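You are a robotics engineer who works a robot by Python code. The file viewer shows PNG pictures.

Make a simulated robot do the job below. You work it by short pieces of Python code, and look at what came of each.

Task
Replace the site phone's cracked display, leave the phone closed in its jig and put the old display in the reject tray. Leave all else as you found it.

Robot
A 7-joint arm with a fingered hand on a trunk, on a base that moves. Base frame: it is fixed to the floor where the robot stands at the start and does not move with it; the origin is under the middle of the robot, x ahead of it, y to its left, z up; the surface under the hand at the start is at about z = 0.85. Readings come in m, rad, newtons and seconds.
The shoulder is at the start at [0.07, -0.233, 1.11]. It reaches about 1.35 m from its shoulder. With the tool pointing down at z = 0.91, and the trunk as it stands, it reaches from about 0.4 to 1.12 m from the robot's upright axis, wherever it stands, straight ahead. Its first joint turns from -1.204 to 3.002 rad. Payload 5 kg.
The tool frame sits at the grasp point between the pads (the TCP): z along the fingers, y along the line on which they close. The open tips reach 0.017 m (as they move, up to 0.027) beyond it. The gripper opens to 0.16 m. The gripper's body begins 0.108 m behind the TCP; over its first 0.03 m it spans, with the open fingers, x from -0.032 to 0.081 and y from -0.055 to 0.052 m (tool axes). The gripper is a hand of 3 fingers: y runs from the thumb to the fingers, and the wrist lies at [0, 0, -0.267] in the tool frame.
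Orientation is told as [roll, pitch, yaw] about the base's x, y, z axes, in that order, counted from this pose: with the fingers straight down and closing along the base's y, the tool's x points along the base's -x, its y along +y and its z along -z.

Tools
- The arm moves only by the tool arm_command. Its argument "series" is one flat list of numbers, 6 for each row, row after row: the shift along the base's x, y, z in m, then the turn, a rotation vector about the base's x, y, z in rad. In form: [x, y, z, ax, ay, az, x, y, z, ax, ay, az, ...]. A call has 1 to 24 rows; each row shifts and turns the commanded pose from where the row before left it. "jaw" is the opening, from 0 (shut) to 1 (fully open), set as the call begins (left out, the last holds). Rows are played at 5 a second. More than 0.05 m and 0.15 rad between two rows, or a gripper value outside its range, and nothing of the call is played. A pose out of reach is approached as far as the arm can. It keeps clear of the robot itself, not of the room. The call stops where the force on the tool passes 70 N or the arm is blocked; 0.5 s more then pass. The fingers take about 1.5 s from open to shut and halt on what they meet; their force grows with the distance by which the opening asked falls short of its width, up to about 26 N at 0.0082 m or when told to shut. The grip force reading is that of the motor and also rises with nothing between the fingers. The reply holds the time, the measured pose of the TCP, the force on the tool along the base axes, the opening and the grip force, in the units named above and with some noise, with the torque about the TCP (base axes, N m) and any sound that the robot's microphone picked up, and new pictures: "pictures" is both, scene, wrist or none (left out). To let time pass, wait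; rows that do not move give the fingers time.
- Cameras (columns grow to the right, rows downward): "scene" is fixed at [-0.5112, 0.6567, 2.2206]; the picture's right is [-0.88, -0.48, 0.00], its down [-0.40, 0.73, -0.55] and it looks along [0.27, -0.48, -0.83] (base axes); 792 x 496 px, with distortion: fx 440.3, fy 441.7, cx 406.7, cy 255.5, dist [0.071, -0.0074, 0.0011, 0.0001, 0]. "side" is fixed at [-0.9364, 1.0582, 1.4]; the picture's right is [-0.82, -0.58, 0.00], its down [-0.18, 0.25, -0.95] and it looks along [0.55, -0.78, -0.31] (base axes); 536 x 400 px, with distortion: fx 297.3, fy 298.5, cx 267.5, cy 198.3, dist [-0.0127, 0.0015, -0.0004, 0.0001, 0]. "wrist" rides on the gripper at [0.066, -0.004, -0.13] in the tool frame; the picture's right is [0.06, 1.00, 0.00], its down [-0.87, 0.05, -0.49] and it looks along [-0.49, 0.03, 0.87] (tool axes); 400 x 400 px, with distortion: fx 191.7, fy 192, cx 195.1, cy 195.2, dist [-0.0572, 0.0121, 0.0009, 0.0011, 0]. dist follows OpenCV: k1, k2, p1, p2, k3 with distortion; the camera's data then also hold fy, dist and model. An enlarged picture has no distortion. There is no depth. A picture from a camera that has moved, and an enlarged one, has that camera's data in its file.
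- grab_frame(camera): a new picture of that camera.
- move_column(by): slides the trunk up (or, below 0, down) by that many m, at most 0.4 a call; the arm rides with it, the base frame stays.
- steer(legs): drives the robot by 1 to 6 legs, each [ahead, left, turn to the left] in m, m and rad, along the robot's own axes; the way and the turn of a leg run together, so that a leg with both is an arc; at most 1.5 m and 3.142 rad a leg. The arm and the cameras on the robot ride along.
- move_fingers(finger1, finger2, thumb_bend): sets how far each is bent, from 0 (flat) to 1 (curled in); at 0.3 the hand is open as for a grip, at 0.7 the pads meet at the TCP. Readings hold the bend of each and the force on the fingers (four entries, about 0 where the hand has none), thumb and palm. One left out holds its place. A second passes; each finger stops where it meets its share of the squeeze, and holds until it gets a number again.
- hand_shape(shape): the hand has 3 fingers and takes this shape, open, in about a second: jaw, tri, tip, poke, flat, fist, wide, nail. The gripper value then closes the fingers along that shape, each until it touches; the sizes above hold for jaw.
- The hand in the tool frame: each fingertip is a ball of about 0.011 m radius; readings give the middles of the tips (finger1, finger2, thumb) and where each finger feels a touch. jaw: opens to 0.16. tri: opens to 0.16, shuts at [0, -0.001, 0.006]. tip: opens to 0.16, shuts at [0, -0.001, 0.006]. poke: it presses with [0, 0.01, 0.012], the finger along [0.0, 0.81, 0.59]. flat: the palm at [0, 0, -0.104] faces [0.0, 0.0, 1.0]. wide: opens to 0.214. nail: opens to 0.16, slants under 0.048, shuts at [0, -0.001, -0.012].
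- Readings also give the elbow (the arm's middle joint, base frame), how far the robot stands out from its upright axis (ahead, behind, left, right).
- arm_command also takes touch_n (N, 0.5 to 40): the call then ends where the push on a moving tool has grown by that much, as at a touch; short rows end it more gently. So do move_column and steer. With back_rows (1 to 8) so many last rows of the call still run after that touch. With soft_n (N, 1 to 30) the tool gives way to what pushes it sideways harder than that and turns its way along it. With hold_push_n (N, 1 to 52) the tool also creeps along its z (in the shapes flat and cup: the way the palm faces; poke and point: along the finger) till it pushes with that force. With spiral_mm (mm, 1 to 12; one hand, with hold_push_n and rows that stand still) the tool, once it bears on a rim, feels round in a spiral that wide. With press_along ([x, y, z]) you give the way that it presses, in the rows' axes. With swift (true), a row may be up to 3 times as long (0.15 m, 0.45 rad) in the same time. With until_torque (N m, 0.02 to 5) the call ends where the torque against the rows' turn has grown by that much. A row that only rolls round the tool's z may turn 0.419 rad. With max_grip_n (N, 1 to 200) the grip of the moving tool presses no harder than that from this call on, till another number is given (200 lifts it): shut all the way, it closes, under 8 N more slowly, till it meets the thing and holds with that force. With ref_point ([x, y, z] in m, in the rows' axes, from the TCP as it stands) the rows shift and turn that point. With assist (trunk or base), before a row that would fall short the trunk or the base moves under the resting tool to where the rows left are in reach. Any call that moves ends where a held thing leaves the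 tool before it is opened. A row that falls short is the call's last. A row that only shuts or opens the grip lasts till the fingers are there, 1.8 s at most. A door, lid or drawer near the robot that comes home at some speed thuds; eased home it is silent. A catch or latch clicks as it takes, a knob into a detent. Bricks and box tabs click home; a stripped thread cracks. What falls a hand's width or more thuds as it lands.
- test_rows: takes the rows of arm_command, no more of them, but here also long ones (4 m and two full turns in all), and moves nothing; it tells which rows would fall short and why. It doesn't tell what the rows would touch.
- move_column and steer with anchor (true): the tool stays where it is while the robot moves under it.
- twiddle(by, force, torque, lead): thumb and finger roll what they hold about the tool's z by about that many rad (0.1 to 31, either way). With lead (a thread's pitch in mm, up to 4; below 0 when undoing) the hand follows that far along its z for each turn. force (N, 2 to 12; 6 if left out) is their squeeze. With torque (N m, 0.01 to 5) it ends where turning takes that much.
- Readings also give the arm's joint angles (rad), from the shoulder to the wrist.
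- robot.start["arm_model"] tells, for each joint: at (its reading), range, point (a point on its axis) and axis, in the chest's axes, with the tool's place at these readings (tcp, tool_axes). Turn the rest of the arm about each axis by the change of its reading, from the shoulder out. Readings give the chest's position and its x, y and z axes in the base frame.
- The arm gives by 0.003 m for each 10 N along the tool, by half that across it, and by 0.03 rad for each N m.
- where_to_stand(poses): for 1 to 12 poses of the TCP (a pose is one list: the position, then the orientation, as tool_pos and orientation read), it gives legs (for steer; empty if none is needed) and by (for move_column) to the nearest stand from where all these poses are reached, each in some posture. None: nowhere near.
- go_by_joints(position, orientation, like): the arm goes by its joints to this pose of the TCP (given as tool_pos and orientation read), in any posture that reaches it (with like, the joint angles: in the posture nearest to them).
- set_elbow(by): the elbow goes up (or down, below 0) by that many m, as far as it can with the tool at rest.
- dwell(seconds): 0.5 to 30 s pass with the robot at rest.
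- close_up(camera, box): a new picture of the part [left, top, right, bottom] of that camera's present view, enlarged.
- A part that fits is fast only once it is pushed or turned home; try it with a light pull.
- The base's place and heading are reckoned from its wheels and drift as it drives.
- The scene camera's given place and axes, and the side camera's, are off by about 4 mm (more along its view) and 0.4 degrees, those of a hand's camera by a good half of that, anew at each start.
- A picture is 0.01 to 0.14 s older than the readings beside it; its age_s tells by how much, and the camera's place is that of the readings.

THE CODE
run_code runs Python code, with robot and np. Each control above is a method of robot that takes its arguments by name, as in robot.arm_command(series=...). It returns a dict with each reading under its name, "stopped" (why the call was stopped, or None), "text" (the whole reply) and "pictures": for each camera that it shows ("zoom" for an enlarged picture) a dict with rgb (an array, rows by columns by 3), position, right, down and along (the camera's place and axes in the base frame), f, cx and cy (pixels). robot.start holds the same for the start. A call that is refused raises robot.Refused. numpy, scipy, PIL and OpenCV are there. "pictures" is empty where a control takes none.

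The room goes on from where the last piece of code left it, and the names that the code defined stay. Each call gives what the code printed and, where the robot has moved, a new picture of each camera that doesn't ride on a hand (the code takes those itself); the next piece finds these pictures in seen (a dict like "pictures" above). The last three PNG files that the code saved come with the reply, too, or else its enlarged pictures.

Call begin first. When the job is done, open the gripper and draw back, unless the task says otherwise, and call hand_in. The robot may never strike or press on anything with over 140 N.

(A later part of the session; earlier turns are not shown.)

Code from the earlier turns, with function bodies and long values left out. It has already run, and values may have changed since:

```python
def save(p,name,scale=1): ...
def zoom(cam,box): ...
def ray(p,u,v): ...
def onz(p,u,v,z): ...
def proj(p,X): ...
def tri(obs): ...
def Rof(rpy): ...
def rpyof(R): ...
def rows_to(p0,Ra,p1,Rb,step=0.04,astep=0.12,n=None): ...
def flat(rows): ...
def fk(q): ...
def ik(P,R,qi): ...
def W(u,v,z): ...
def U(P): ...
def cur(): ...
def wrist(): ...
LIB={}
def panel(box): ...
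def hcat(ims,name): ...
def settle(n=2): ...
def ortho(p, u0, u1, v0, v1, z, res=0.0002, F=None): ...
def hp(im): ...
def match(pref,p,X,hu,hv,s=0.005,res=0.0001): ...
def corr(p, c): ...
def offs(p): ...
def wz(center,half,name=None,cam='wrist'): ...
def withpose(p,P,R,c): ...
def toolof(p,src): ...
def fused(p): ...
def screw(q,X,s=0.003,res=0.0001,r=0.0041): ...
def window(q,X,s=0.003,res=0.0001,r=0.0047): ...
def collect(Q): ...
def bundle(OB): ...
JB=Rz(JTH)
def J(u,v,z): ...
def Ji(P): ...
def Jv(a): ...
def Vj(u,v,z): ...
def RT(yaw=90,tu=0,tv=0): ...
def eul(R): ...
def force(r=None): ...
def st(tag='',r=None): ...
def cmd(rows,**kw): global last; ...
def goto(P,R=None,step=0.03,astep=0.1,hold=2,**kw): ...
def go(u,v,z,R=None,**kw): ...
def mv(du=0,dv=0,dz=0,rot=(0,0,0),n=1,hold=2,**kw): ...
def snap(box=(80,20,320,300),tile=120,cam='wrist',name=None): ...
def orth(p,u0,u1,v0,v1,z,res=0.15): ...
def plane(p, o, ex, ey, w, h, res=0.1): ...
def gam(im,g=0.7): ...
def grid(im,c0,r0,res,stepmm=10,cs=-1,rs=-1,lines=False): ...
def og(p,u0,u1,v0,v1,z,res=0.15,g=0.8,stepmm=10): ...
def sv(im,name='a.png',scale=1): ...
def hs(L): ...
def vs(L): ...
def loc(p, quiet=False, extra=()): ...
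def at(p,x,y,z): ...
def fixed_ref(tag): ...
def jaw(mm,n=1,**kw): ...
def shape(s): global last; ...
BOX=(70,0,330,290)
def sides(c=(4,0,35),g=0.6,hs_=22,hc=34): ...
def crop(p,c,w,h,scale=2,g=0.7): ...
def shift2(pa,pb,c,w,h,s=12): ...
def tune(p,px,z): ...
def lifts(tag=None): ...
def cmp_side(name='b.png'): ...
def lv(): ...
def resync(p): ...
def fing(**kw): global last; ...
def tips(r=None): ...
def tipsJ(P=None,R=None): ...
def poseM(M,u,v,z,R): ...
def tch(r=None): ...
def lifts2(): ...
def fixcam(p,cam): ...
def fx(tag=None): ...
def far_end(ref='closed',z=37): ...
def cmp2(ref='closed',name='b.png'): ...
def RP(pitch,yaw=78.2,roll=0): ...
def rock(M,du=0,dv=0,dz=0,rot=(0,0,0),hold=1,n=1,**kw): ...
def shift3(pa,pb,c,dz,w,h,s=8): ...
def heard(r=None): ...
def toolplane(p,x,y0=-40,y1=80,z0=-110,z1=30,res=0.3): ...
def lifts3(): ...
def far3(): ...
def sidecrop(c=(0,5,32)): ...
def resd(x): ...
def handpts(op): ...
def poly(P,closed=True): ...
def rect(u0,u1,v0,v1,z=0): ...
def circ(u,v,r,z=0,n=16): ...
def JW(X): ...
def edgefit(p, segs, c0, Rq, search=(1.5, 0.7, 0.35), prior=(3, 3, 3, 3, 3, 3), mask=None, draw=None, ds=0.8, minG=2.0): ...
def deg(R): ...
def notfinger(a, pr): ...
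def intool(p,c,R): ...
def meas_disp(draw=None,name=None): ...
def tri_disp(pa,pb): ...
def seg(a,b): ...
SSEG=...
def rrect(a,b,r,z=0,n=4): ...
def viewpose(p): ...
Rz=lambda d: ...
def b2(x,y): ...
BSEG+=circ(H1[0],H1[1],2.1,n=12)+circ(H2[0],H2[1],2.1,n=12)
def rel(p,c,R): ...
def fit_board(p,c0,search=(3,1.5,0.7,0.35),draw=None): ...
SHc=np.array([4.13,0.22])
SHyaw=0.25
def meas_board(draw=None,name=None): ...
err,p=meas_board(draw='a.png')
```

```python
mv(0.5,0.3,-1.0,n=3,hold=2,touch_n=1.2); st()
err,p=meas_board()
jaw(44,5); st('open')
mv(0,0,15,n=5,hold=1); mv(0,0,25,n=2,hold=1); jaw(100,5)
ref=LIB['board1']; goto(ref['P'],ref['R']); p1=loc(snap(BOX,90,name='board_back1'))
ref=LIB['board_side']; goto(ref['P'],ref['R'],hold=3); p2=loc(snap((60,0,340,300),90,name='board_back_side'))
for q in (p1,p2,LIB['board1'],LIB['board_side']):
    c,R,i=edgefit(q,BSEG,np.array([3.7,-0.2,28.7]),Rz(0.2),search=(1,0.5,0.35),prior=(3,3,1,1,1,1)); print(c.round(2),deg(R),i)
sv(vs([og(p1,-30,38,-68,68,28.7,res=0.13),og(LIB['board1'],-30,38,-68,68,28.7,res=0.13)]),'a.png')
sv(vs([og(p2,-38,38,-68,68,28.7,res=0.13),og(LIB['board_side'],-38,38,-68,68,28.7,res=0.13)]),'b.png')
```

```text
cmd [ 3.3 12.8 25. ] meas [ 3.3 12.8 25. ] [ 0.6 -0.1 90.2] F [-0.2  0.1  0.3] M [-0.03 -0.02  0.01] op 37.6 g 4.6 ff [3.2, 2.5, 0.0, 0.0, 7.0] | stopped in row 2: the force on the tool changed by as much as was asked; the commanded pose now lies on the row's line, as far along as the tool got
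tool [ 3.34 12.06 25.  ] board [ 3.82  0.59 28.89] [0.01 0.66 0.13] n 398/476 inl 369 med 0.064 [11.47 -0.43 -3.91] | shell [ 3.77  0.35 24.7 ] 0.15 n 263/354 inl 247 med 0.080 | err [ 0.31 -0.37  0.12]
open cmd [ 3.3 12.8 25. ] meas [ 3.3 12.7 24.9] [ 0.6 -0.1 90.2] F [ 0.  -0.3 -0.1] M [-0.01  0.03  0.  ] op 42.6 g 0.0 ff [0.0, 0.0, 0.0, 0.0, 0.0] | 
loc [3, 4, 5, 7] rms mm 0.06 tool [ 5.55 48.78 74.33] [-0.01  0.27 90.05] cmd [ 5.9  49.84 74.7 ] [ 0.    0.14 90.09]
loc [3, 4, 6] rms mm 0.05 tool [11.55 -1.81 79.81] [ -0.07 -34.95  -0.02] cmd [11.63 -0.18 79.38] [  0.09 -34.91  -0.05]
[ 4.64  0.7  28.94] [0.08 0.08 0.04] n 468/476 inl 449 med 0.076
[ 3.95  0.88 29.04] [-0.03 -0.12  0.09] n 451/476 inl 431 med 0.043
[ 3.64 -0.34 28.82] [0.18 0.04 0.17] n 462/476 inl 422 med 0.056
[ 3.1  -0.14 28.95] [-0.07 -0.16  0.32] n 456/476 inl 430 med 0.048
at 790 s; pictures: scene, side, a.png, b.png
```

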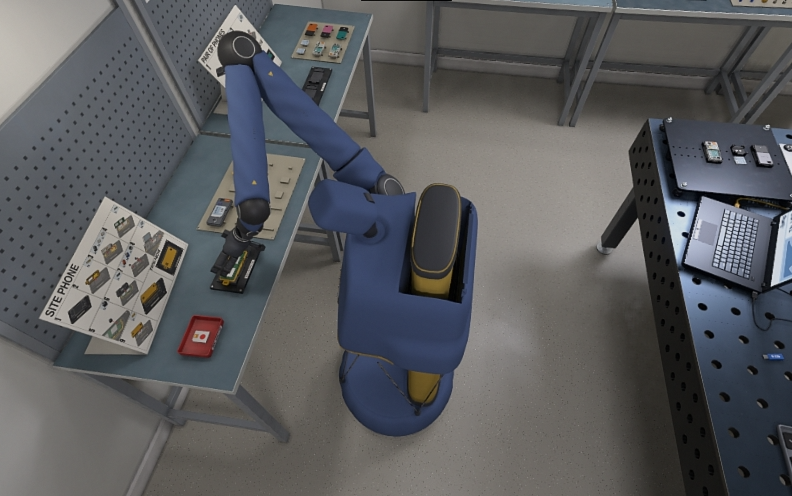

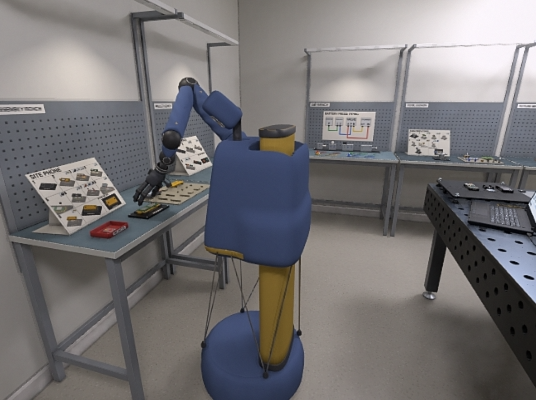

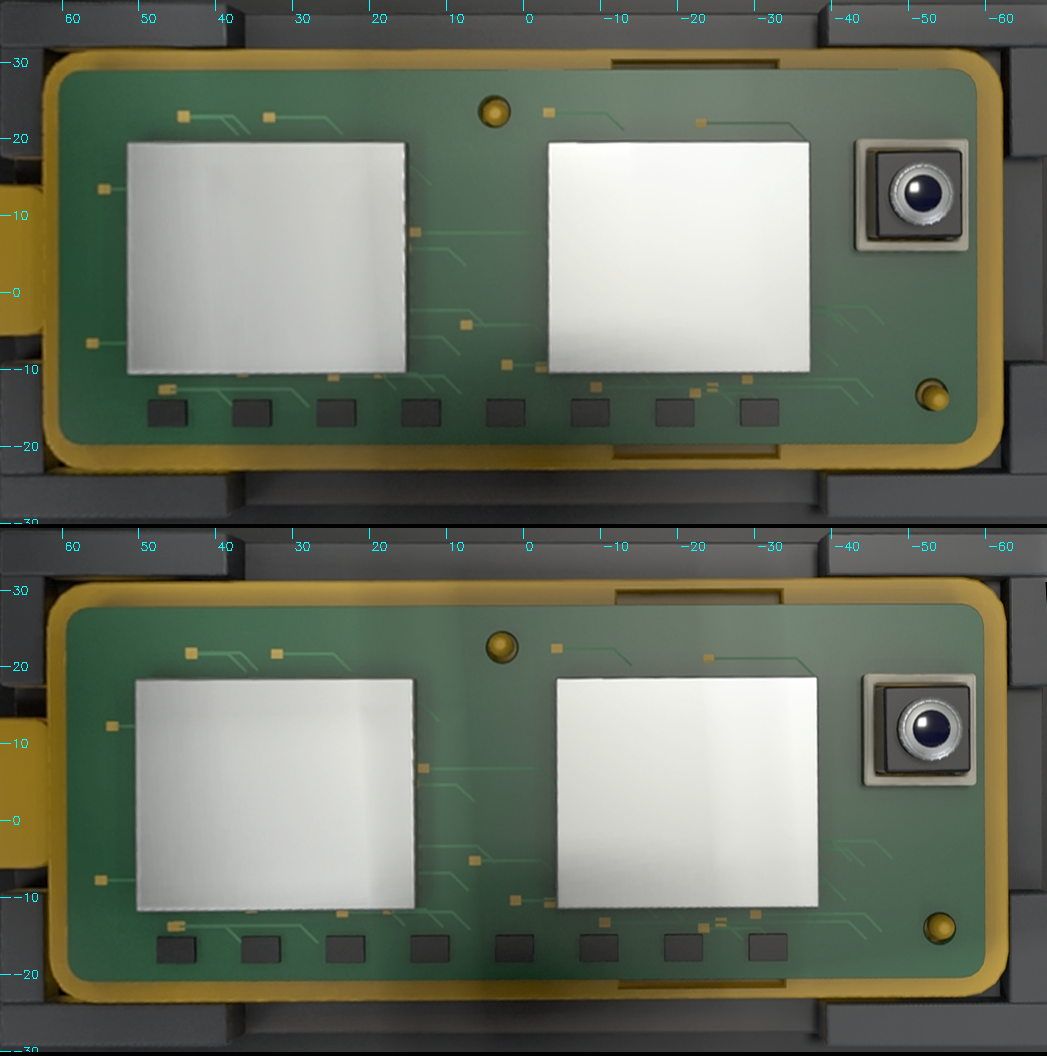

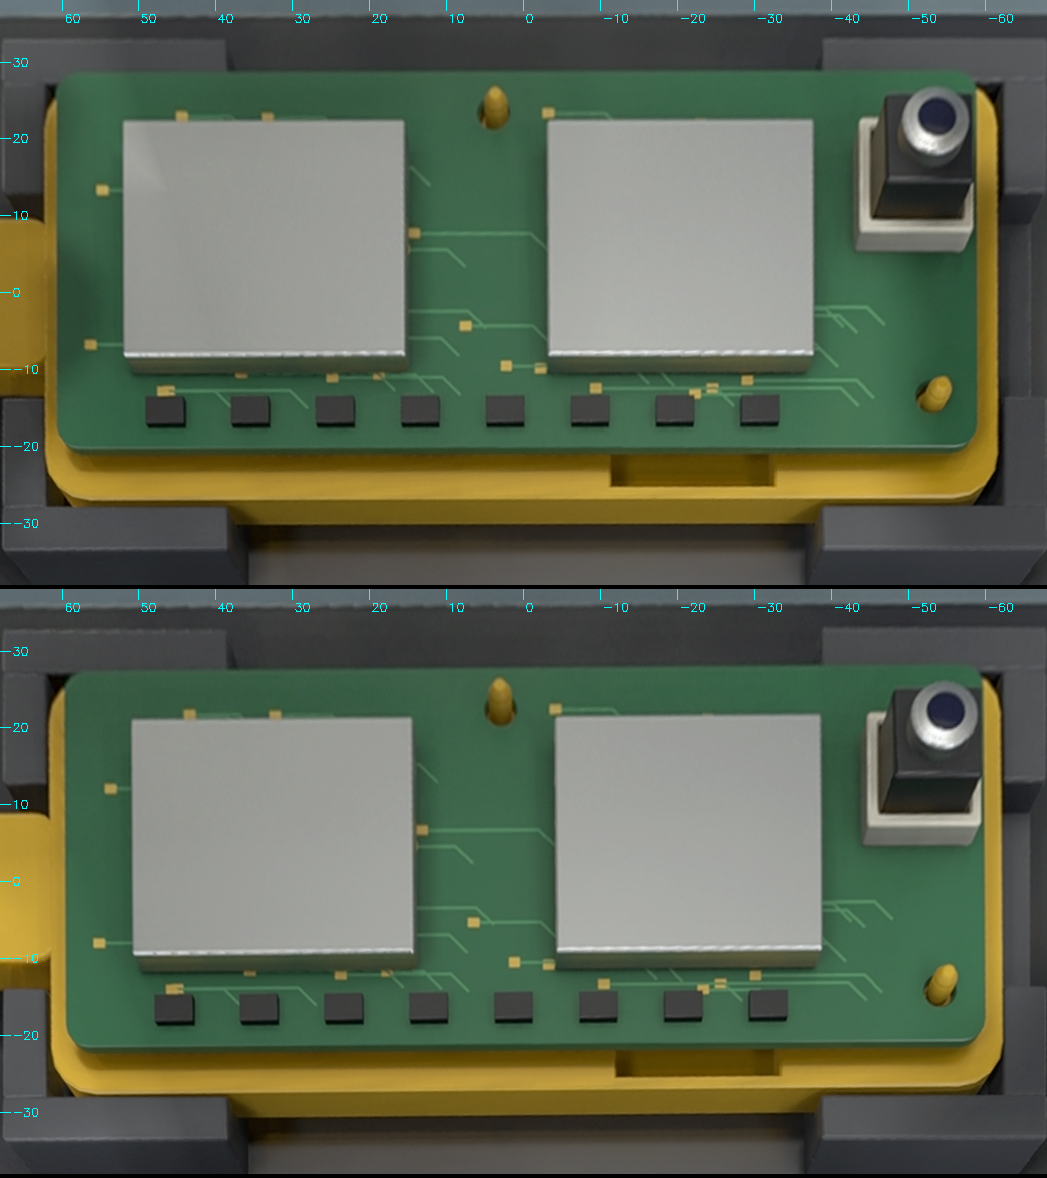

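```python
c,R,i=edgefit(p1,SSEG,np.array([4,0,24.7]),np.eye(3),prior=(3,3,0.001,0.001,0.001,3)); print('shell',c.round(2),deg(R),i)
for k in ['open1','open2','open_side','frame_pop','frame_loose','frame_grip','frame_put','frame_rest']:
    q=LIB[k]; print(k, Ji(q['P']).round(1), eul(q['R']).round(1), q['op'])
sv(og(LIB['open1'],-30,38,-68,68,37.3,res=0.1),'a.png')
sv(hs([gam(LIB['frame_grip']['rgb'],0.7),gam(LIB['frame_put']['rgb'],0.7)]),'b.png',0.75)
sv(og(LIB['open_side'],-45,45,-68,68,37.3,res=0.1),'c.png')
```

```text
shell [ 4.2   0.47 24.7 ] [ 0.   -0.    0.13] n 354/354 inl 325 med 0.089
open1 [ 3.3 50.  74. ] [ 0.   0.1 90.2] 0.109
open2 [ 3.5  0.  74.3] [ 0.   0.  90.2] 0.109
open_side [ 8.8  0.1 84. ] [ -0.  -34.9   0.2] 0.1599
frame_pop [ 9.7 56.1 38.1] [ 1.5 -5.9 78. ] 0.0522
frame_loose [ 4.3 20.3 74.8] [-0.1  0.  89.7] 0.0993
frame_grip [ 4.7  0.6 35.2] [ 0.6 -0.  90.1] 0.0517
frame_put [ 144.9 -222.3   26.7] [ 0.5 -0.1 90.2] 0.0515
frame_rest [ 146.9 -200.    74.8] [ 0.   0.1 90.1] 0.1051
at 790 s; pictures: a.png, b.png, c.png
```

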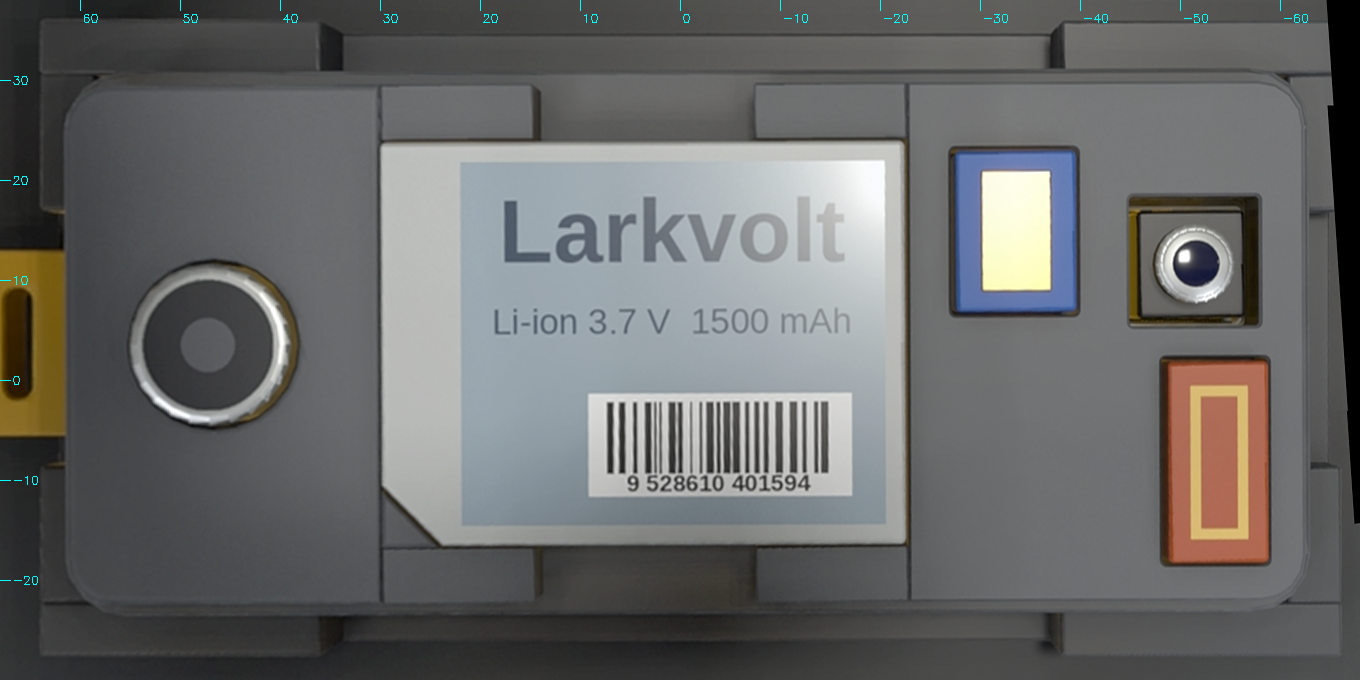

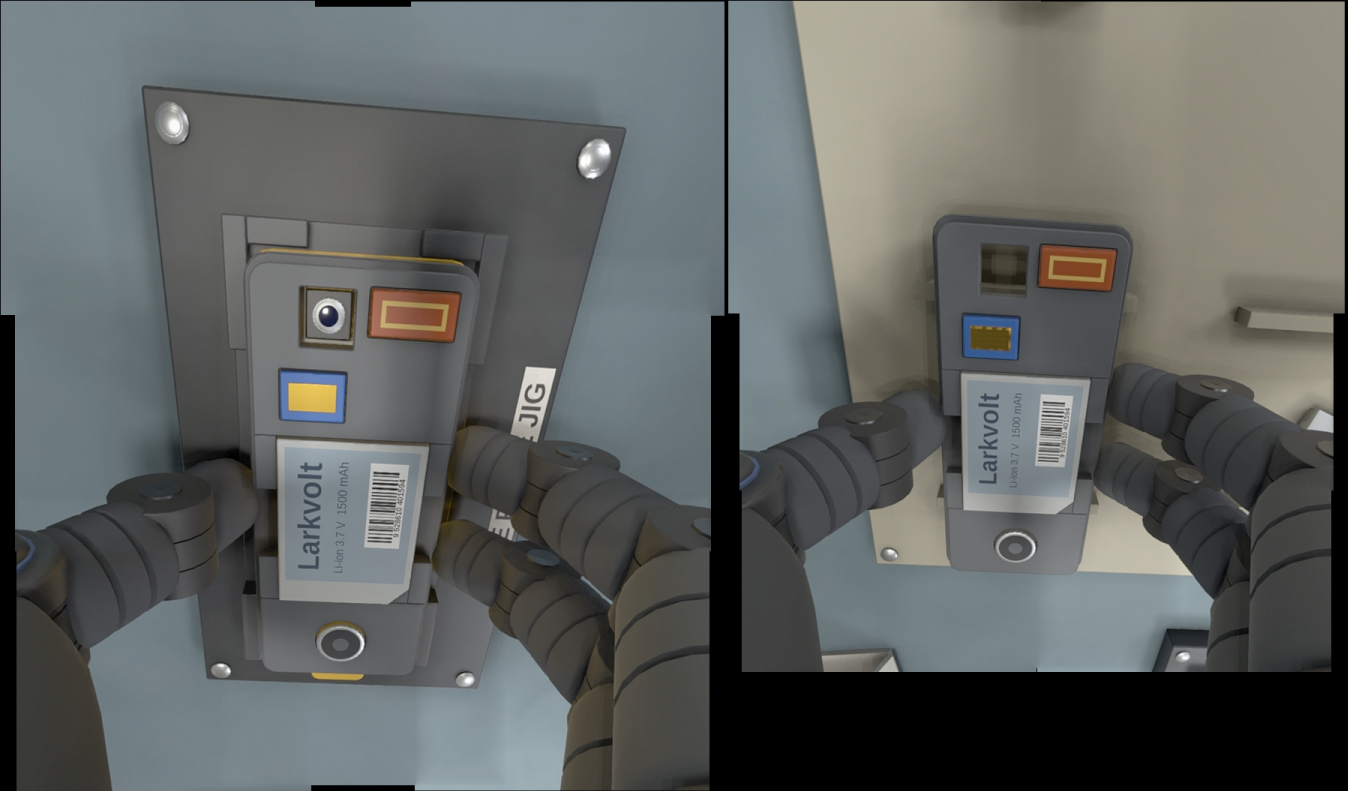

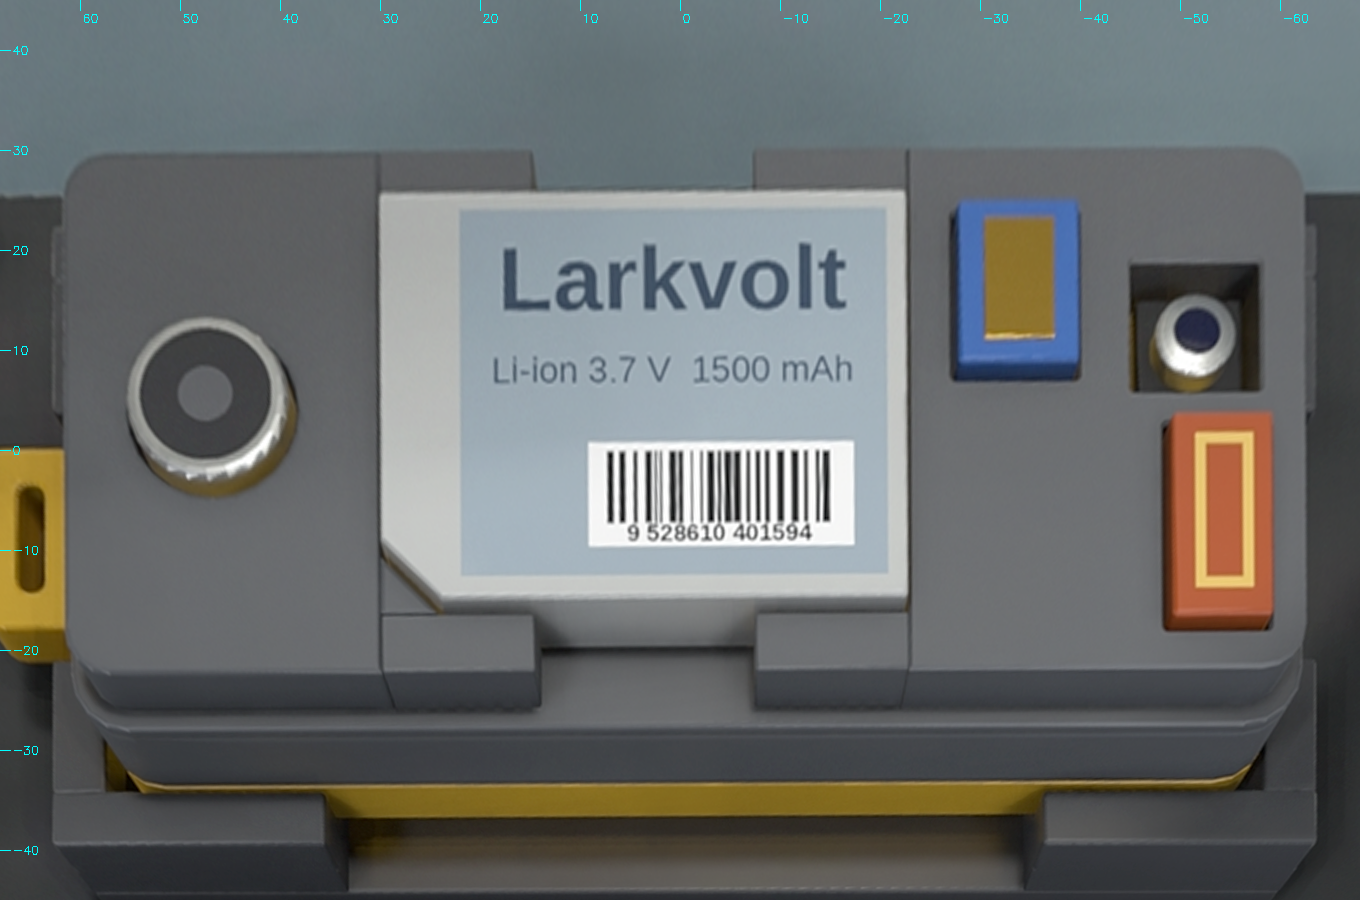

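```python
def f2(x,y,z=0): return Rz(-0.2)@np.array([38-y*0.1-3.75,68-x*0.1+0.35,z])
def cut(segs,v0,v1):
    out=[]
    for a,b in segs:
        if abs(a[1]-b[1])>50:
            lo,hi=(a,b) if a[1]<b[1] else (b,a)
            out+= [(lo,np.array([lo[0],v0,lo[2]])),(np.array([lo[0],v1,lo[2]]),hi)]
        else: out.append((a,b))
    return out
FTOP=cut(rrect(25.8,61.8,5),-7,14.8)
FTOP+=poly([f2(1128,194),f2(1261.5,194),f2(1261.5,326),f2(1128,326)])
FTOP+=seg(f2(381,87),f2(381,140))+seg(f2(381,548),f2(381,600))+seg(f2(907,86),f2(907,138))+seg(f2(907,548),f2(907,598))
FLOW=rrect(28,63.9,7,z=-4.3)
for k in ['open1','open2','open_side','frame_grip']:
    q=LIB[k]; c,R,i=edgefit(q,FTOP,np.array([3.75,-0.35,37.3]),Rz(0.2),search=(1,0.5,0.35),prior=(3,3,1,1,1,1),minG=1.2,draw='a.png' if k=='frame_grip' else None); print(k,c.round(2),deg(R),i,intool(q,c,R))
q=LIB['frame_put']; c,R,i=edgefit(q,FTOP,np.array([145,-223.3,28.8]),Rz(0.2),search=(1.5,0.7,0.35),prior=(3,3,1,1,1,1),minG=1.2); print('put',c.round(2),deg(R),i,intool(q,c,R))
go(4,-10,110,RT(90,0,0.8))
shape('jaw'); jaw(76,6,max_grip_n=9)
go(144.8,-222.2,110,RT(90,0,0.8),step=0.04)
go(144.8,-222.2,52,hold=3); st()
p=snap((70,0,330,290),90,name='frame_pick1')
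c,R,i=edgefit(p,FTOP,np.array([145,-223.3,28.8]),Rz(0.2),search=(2,1,0.5,0.35),prior=(3,3,1,1,1,1),minG=1.2,draw='b.png'); print('now',c.round(2),deg(R),i,intool(p,c,R))
```

```text
open1 [ 3.71 -0.57 37.23] [ 0.64 -0.14  0.25] n 422/456 inl 351 med 0.053 (array([50.48, -0.2 , 36.8 ]), array([ 0.15, -0.72, -0.04]))
open2 [ 3.73 -0.35 37.54] [-0.03 -0.52  0.13] n 432/456 inl 363 med 0.078 (array([ 0.37, -0.28, 36.73]), array([ 0.55, -0.01,  0.07]))
open_side [ 3.39 -0.5  37.85] [ 0.15 -0.31  0.39] n 434/456 inl 392 med 0.058 (array([30.84, -0.55, 34.72]), array([-34.56,  -0.26, -90.07]))
frame_grip [ 4.06  0.58 37.38] [ 0.05 -0.56  0.13] n 420/456 inl 342 med 0.076 (array([ 0.02,  0.62, -2.22]), array([ 1.17, -0.04,  0.01]))
put [ 144.74 -222.71   30.73] [-0.84  0.52  0.44] n 404/456 inl 333 med 0.083 (array([ 0.42,  0.22, -3.98]), array([-0.04,  0.92, -0.25]))
 cmd [ 144.8 -222.2   52. ] meas [ 145.8 -223.9   51.4] [ 0.6 -0.1 90.2] F [-0.   0.2 -0.2] M [0.03 0.01 0.03] op 75.9 g 0.1 ff [0.0, 0.0, 0.0, 0.0, 0.1] | 
now [ 145.29 -222.52   30.41] [-1.35  0.12  0.45] n 414/456 inl 335 med 0.094 (array([-1.  ,  0.06, 21.01]), array([ 0.6 ,  1.41, -0.3 ]))
at 801 s; pictures: scene, side, a.png, b.png
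```

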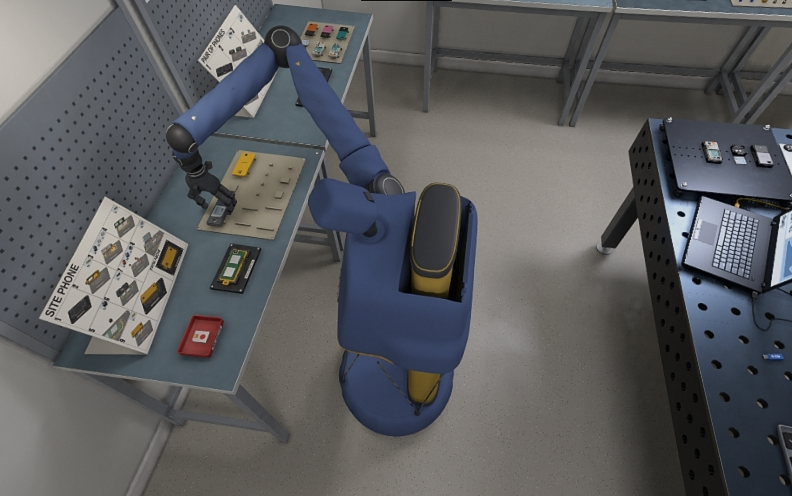

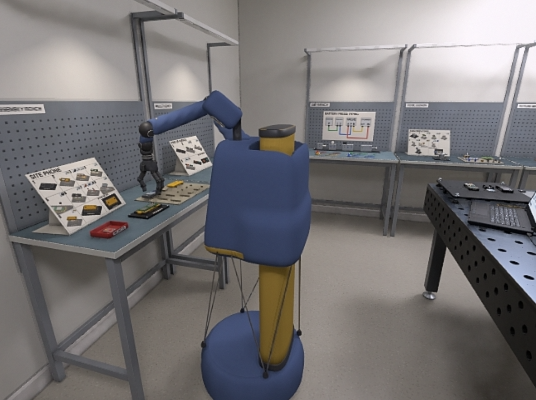

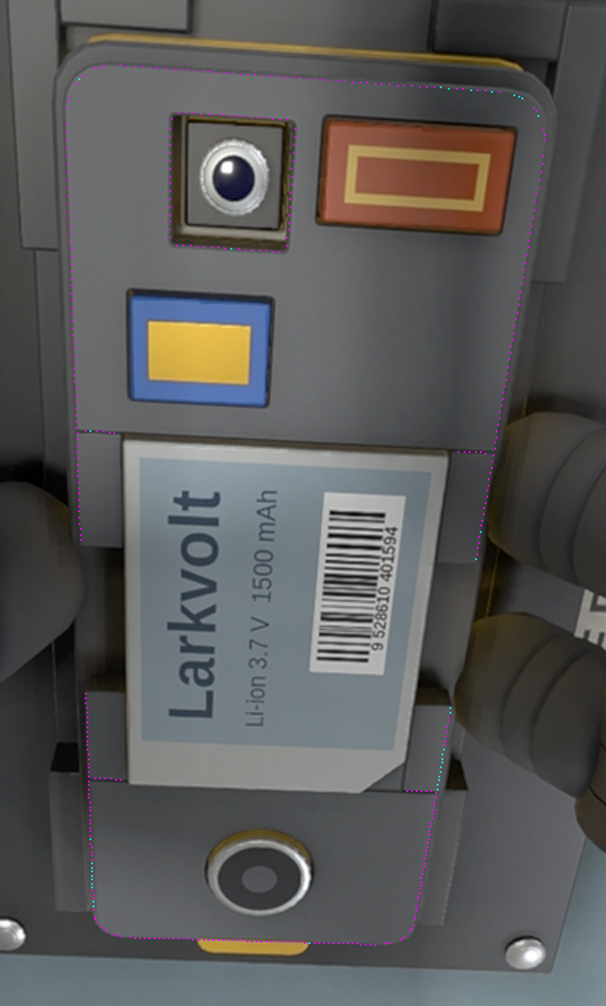

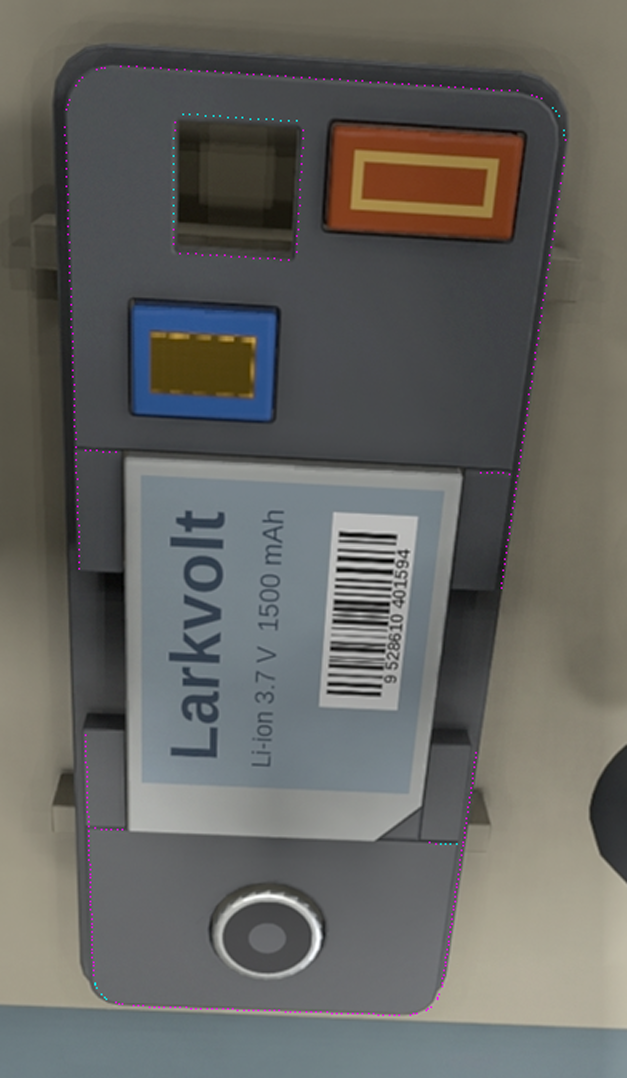

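```python
FLOW=[s for s in rrect(27.9,63.8,7,z=-4.5) if max(s[0][1],s[1][1])<58]
q=LIB['open1']
def lab(x,y,z):
    # a point seen in the open1 ortho (plane 37.3), lying at height z
    C=Ji(q['position']); A=np.array([38-y*0.1,68-x*0.1,37.3]); B=C+(A-C)*(z-C[2])/(A[2]-C[2]); return Rz(-0.2)@(B-np.array([3.73,-0.4,37.3]))
zb=38.9
FBAT=poly([lab(461.5,162.5,zb),lab(884.5,160.5,zb),lab(885.5,523.5,zb),lab(462,525.5,zb)])+poly([lab(588,394,zb),lab(852,392.5,zb),lab(852.5,495,zb),lab(588.5,496.5,zb)])
FSEG=FTOP+FLOW+FBAT
def fit_frame(p,c0,yaw=0.2,search=(0.9,0.5,0.3),prior=(3,3,0.5,0.5,0.5,1),draw=None,tag=''):
    c,R,i=edgefit(p,FSEG,np.array(c0,float),Rz(yaw),search=search,prior=prior,minG=1.2,draw=draw); print(tag,'frame',c.round(2),deg(R),i,'in tool',*intool(p,c,R),'tool',Ji(p['P']).round(2)); return c,R
for k in ['open1','open2','open_side']: fit_frame(LIB[k],(3.73,-0.4,37.3),tag=k)
fit_frame(LIB['frame_grip'],(4.06,0.58,37.3),tag='grip')
fit_frame(LIB['frame_put'],(144.9,-222.7,28.9),tag='put')
c,R=fit_frame(p,(145.5,-222.8,28.9),draw='a.png',tag='now')
```

```text
open1 frame [ 3.73 -0.31 37.06] [0.45 0.03 0.25] n 974/1094 inl 823 med 0.080 in tool [50.22 -0.21 36.97] [-0.02 -0.53 -0.04] tool [ 3.34 49.96 73.97]
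open2 frame [ 3.78 -0.35 37.54] [ 0.02 -0.14  0.14] n 966/1094 inl 878 med 0.067 in tool [ 0.37 -0.32 36.72] [ 0.17 -0.06  0.06] tool [ 3.47  0.05 74.27]
open_side frame [ 3.17 -0.35 38.05] [-0.17 -0.25  0.12] n 924/1094 inl 710 med 0.099 in tool [30.91 -0.4  34.43] [-34.61   0.16 -90.03] tool [ 8.84  0.09 83.97]
grip frame [ 4.03  0.57 37.55] [-0.07 -0.84  0.14] n 913/1094 inl 800 med 0.078 in tool [ 0.03  0.65 -2.38] [1.45 0.08 0.  ] tool [ 4.65  0.6  35.16]
put frame [ 145.11 -222.27   29.31] [0.   0.37 0.22] n 918/1094 inl 765 med 0.078 in tool [-0.02 -0.16 -2.57] [ 0.11  0.07 -0.04] tool [ 144.93 -222.29   26.75]
now frame [ 145.73 -221.97   28.28] [-0.02 -0.15  0.29] n 971/1094 inl 829 med 0.070 in tool [-1.56 -0.41 23.13] [ 0.86  0.07 -0.16] tool [ 145.62 -223.54   51.42]
at 801 s; pictures: a.png
```

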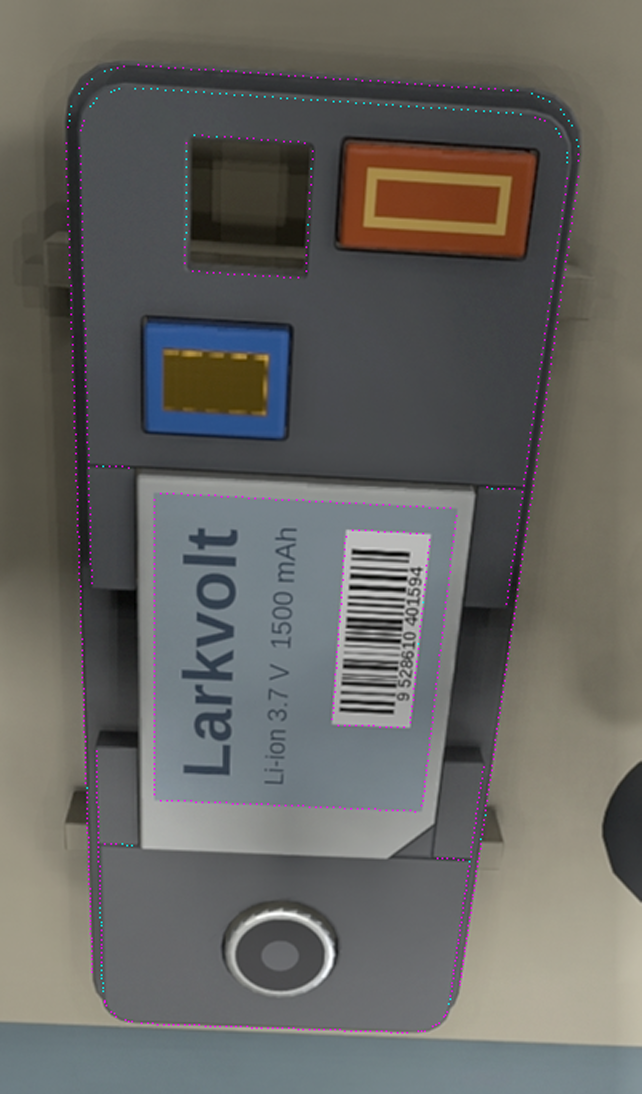

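```python
mv(0.2,1.4,-15,n=3,hold=1)
mv(0,0,-10.2,n=5,hold=2,touch_n=2); st()
p=snap((70,0,330,290),90)
c,R=fit_frame(p,Ji(p['P'])+np.array([0,0,2.4]),search=(1.5,0.8,0.4,0.3),draw='a.png')
```

```text
cmd [ 145.  -220.8   26.8] meas [ 145.8 -223.6   26.7] [ 0.6 -0.1 90.2] F [-0.   0.2 -0. ] M [-0.04 -0.03  0.  ] op 75.9 g 0.1 ff [0.1, 0.1, 0.1, 0.0, 0.1] | 
 frame [ 145.7  -221.98   28.8 ] [-0.04 -0.05  0.24] n 995/1094 inl 861 med 0.062 in tool [-0.75 -0.49 -1.57] [ 0.79  0.1  -0.14] tool [ 145.19 -222.73   27.23]
at 804 s; pictures: scene, side, a.png
```

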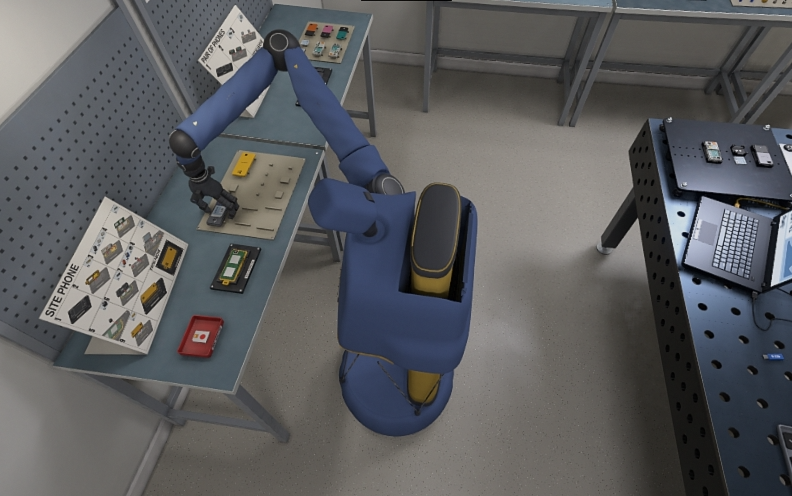

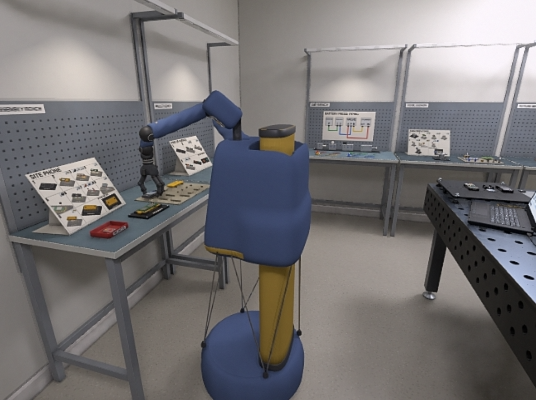

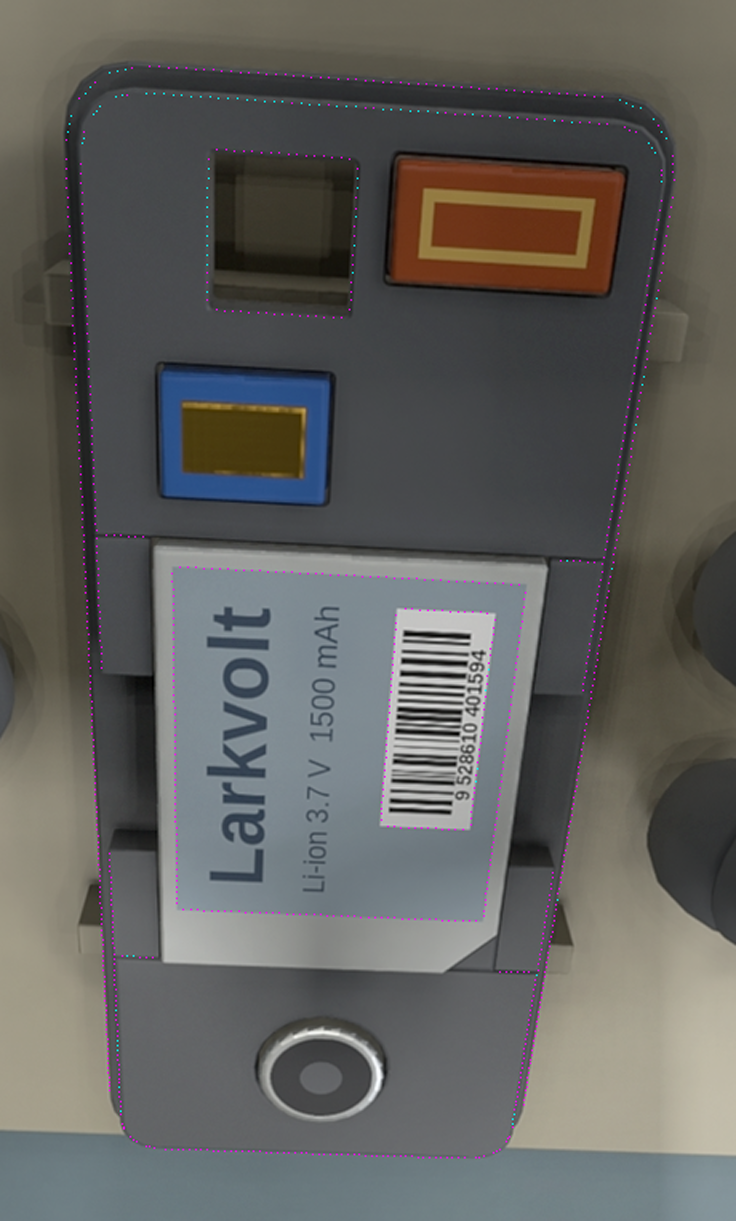

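```python
mv(0.3,0.4,-0.7,hold=1)
jaw(62,3,max_grip_n=9); jaw(0,8,max_grip_n=9); st('closed')
p=snap((70,0,330,290),90); c,R=fit_frame(p,Ji(p['P'])+np.array([0,0,2.2]),search=(1.5,0.8,0.4,0.3))
mv(0,0,10,n=5,hold=3); st('lift')
p=snap((70,0,330,290),90,name='frame_held2'); c,R=fit_frame(p,Ji(p['P'])+np.array([0,0,2.2]),search=(1.5,0.8,0.4,0.3),prior=(3,3,1,1,1,1),draw='a.png')
```

```text
closed cmd [ 145.3 -220.4   26.1] meas [ 145.  -221.3   25.5] [ 0.6 -0.1 90.2] F [0.1 0.1 0. ] M [-0.01  0.04 -0.01] op 51.9 g 9.3 ff [3.9, 3.9, 0.0, 0.1, 7.9] | 
 frame [ 145.23 -221.71   28.27] [-0.05 -0.12  0.13] n 938/1094 inl 815 med 0.068 in tool [ 0.31  0.04 -2.51] [ 0.81  0.11 -0.05] tool [ 145.23 -221.39   25.77]
lift cmd [ 145.3 -220.4   36.1] meas [ 146.2 -222.7   37. ] [ 0.6 -0.1 90.2] F [-0.2  0.3 -0.6] M [ 0.03 -0.02 -0.01] op 51.9 g 9.2 ff [3.8, 3.9, 0.1, 0.0, 7.8] | 
 frame [ 145.81 -222.34   38.64] [ 0.03 -0.31  0.23] n 983/1094 inl 803 med 0.067 in tool [ 0.3   0.07 -2.37] [ 1.04  0.03 -0.13] tool [ 145.85 -222.04   36.27]
at 810 s; pictures: scene, side, a.png
```

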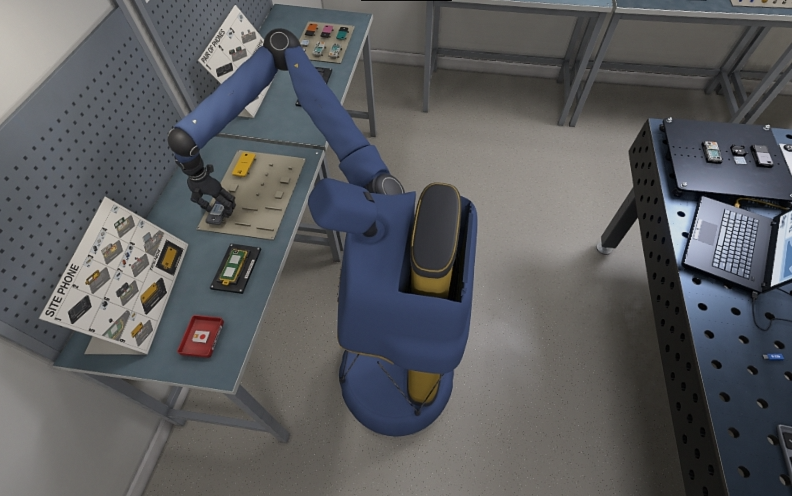

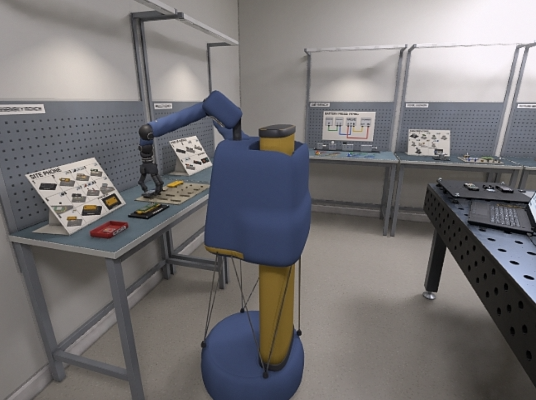

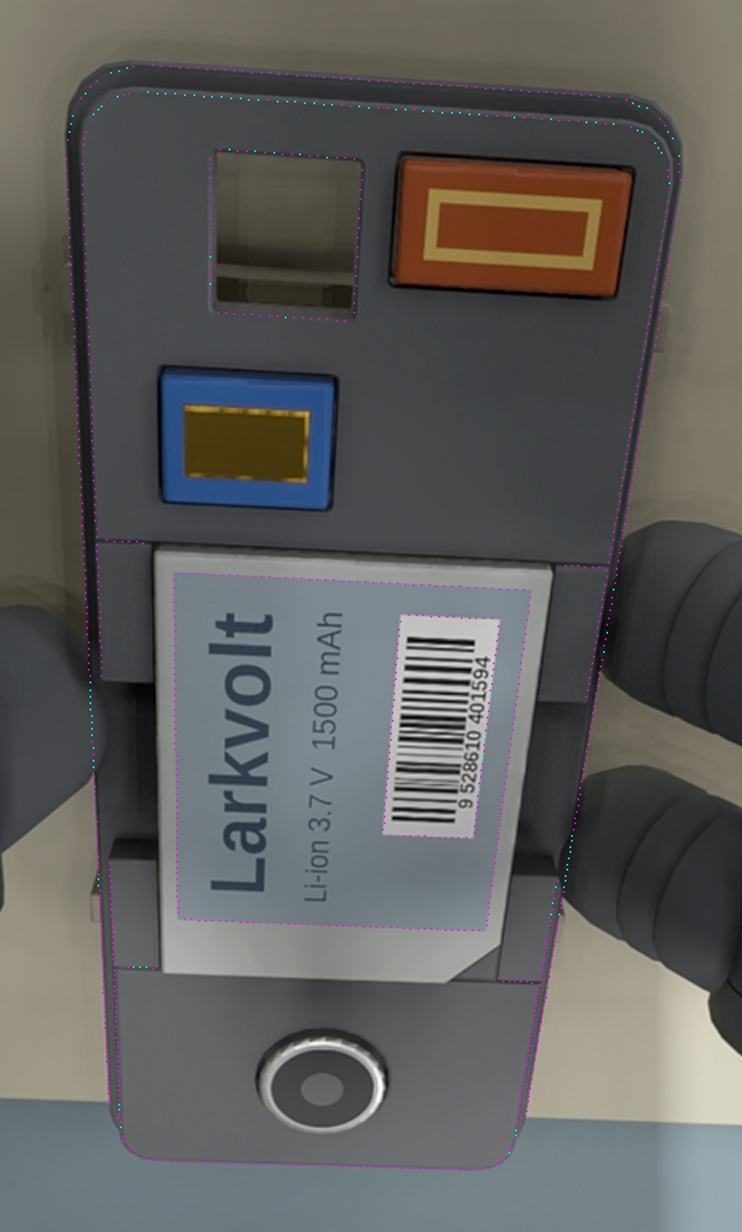

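```python
sv(hs([og(LIB['open1'],-12,20,56,84,24.7,res=0.06),og(LIB['board_back1'],-12,20,56,84,24.7,res=0.06),og(LIB['board1'],-12,20,56,84,24.7,res=0.06)]),'a.png')
go(145.3,-220.4,72,step=0.012,hold=1)
go(4.2,1.5,72,RT(90,0,0.8),step=0.018,hold=1)
go(4.2,1.5,53,step=0.01,hold=3); st()
SHc=np.array([4.2,0.42]); SHyaw=0.13
def meas_frame(draw=None,name=None):
    p=loc(snap((70,0,330,290),90,name=name),quiet=True); Rt=JB.T@p['R']; c0=Ji(p['P'])+Rt@np.array([0.3,0.07,-2.4])
    c,R,i=edgefit(p,FSEG,c0,Rz(eul(p['R'])[2]-89.93),search=(0.7,0.5,0.3),prior=(2,2,0.3,0.5,0.5,1),minG=1.2,draw=draw)
    e=np.array([SHc[0]-c[0],SHc[1]-c[1],SHyaw-deg(R)[2]])
    print('tool',Ji(p['P']).round(2),eul(p['R']).round(2),'frame',c.round(2),deg(R),i,*intool(p,c,R),'| err',e.round(2)); return e,p
err,p=meas_frame(draw='b.png')
```

```text
cmd [ 4.2  1.5 53. ] meas [ 4.3  1.1 53.5] [ 0.7 -0.1 90.2] F [ 0.1  0.1 -0.9] M [ 0.03  0.03 -0.01] op 51.9 g 9.3 ff [4.0, 3.9, 0.0, 0.1, 7.8] | 
tool [ 4.05  0.35 53.36] [ 0.76 -0.08 90.1 ] frame [ 4.02  0.12 55.63] [ 0.08 -0.85  0.15] n 966/1094 inl 812 med 0.081 [ 0.23  0.06 -2.27] [ 1.61 -0.   -0.05] | err [ 0.18  0.3  -0.02]
at 816 s; pictures: scene, side, a.png, b.png
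```

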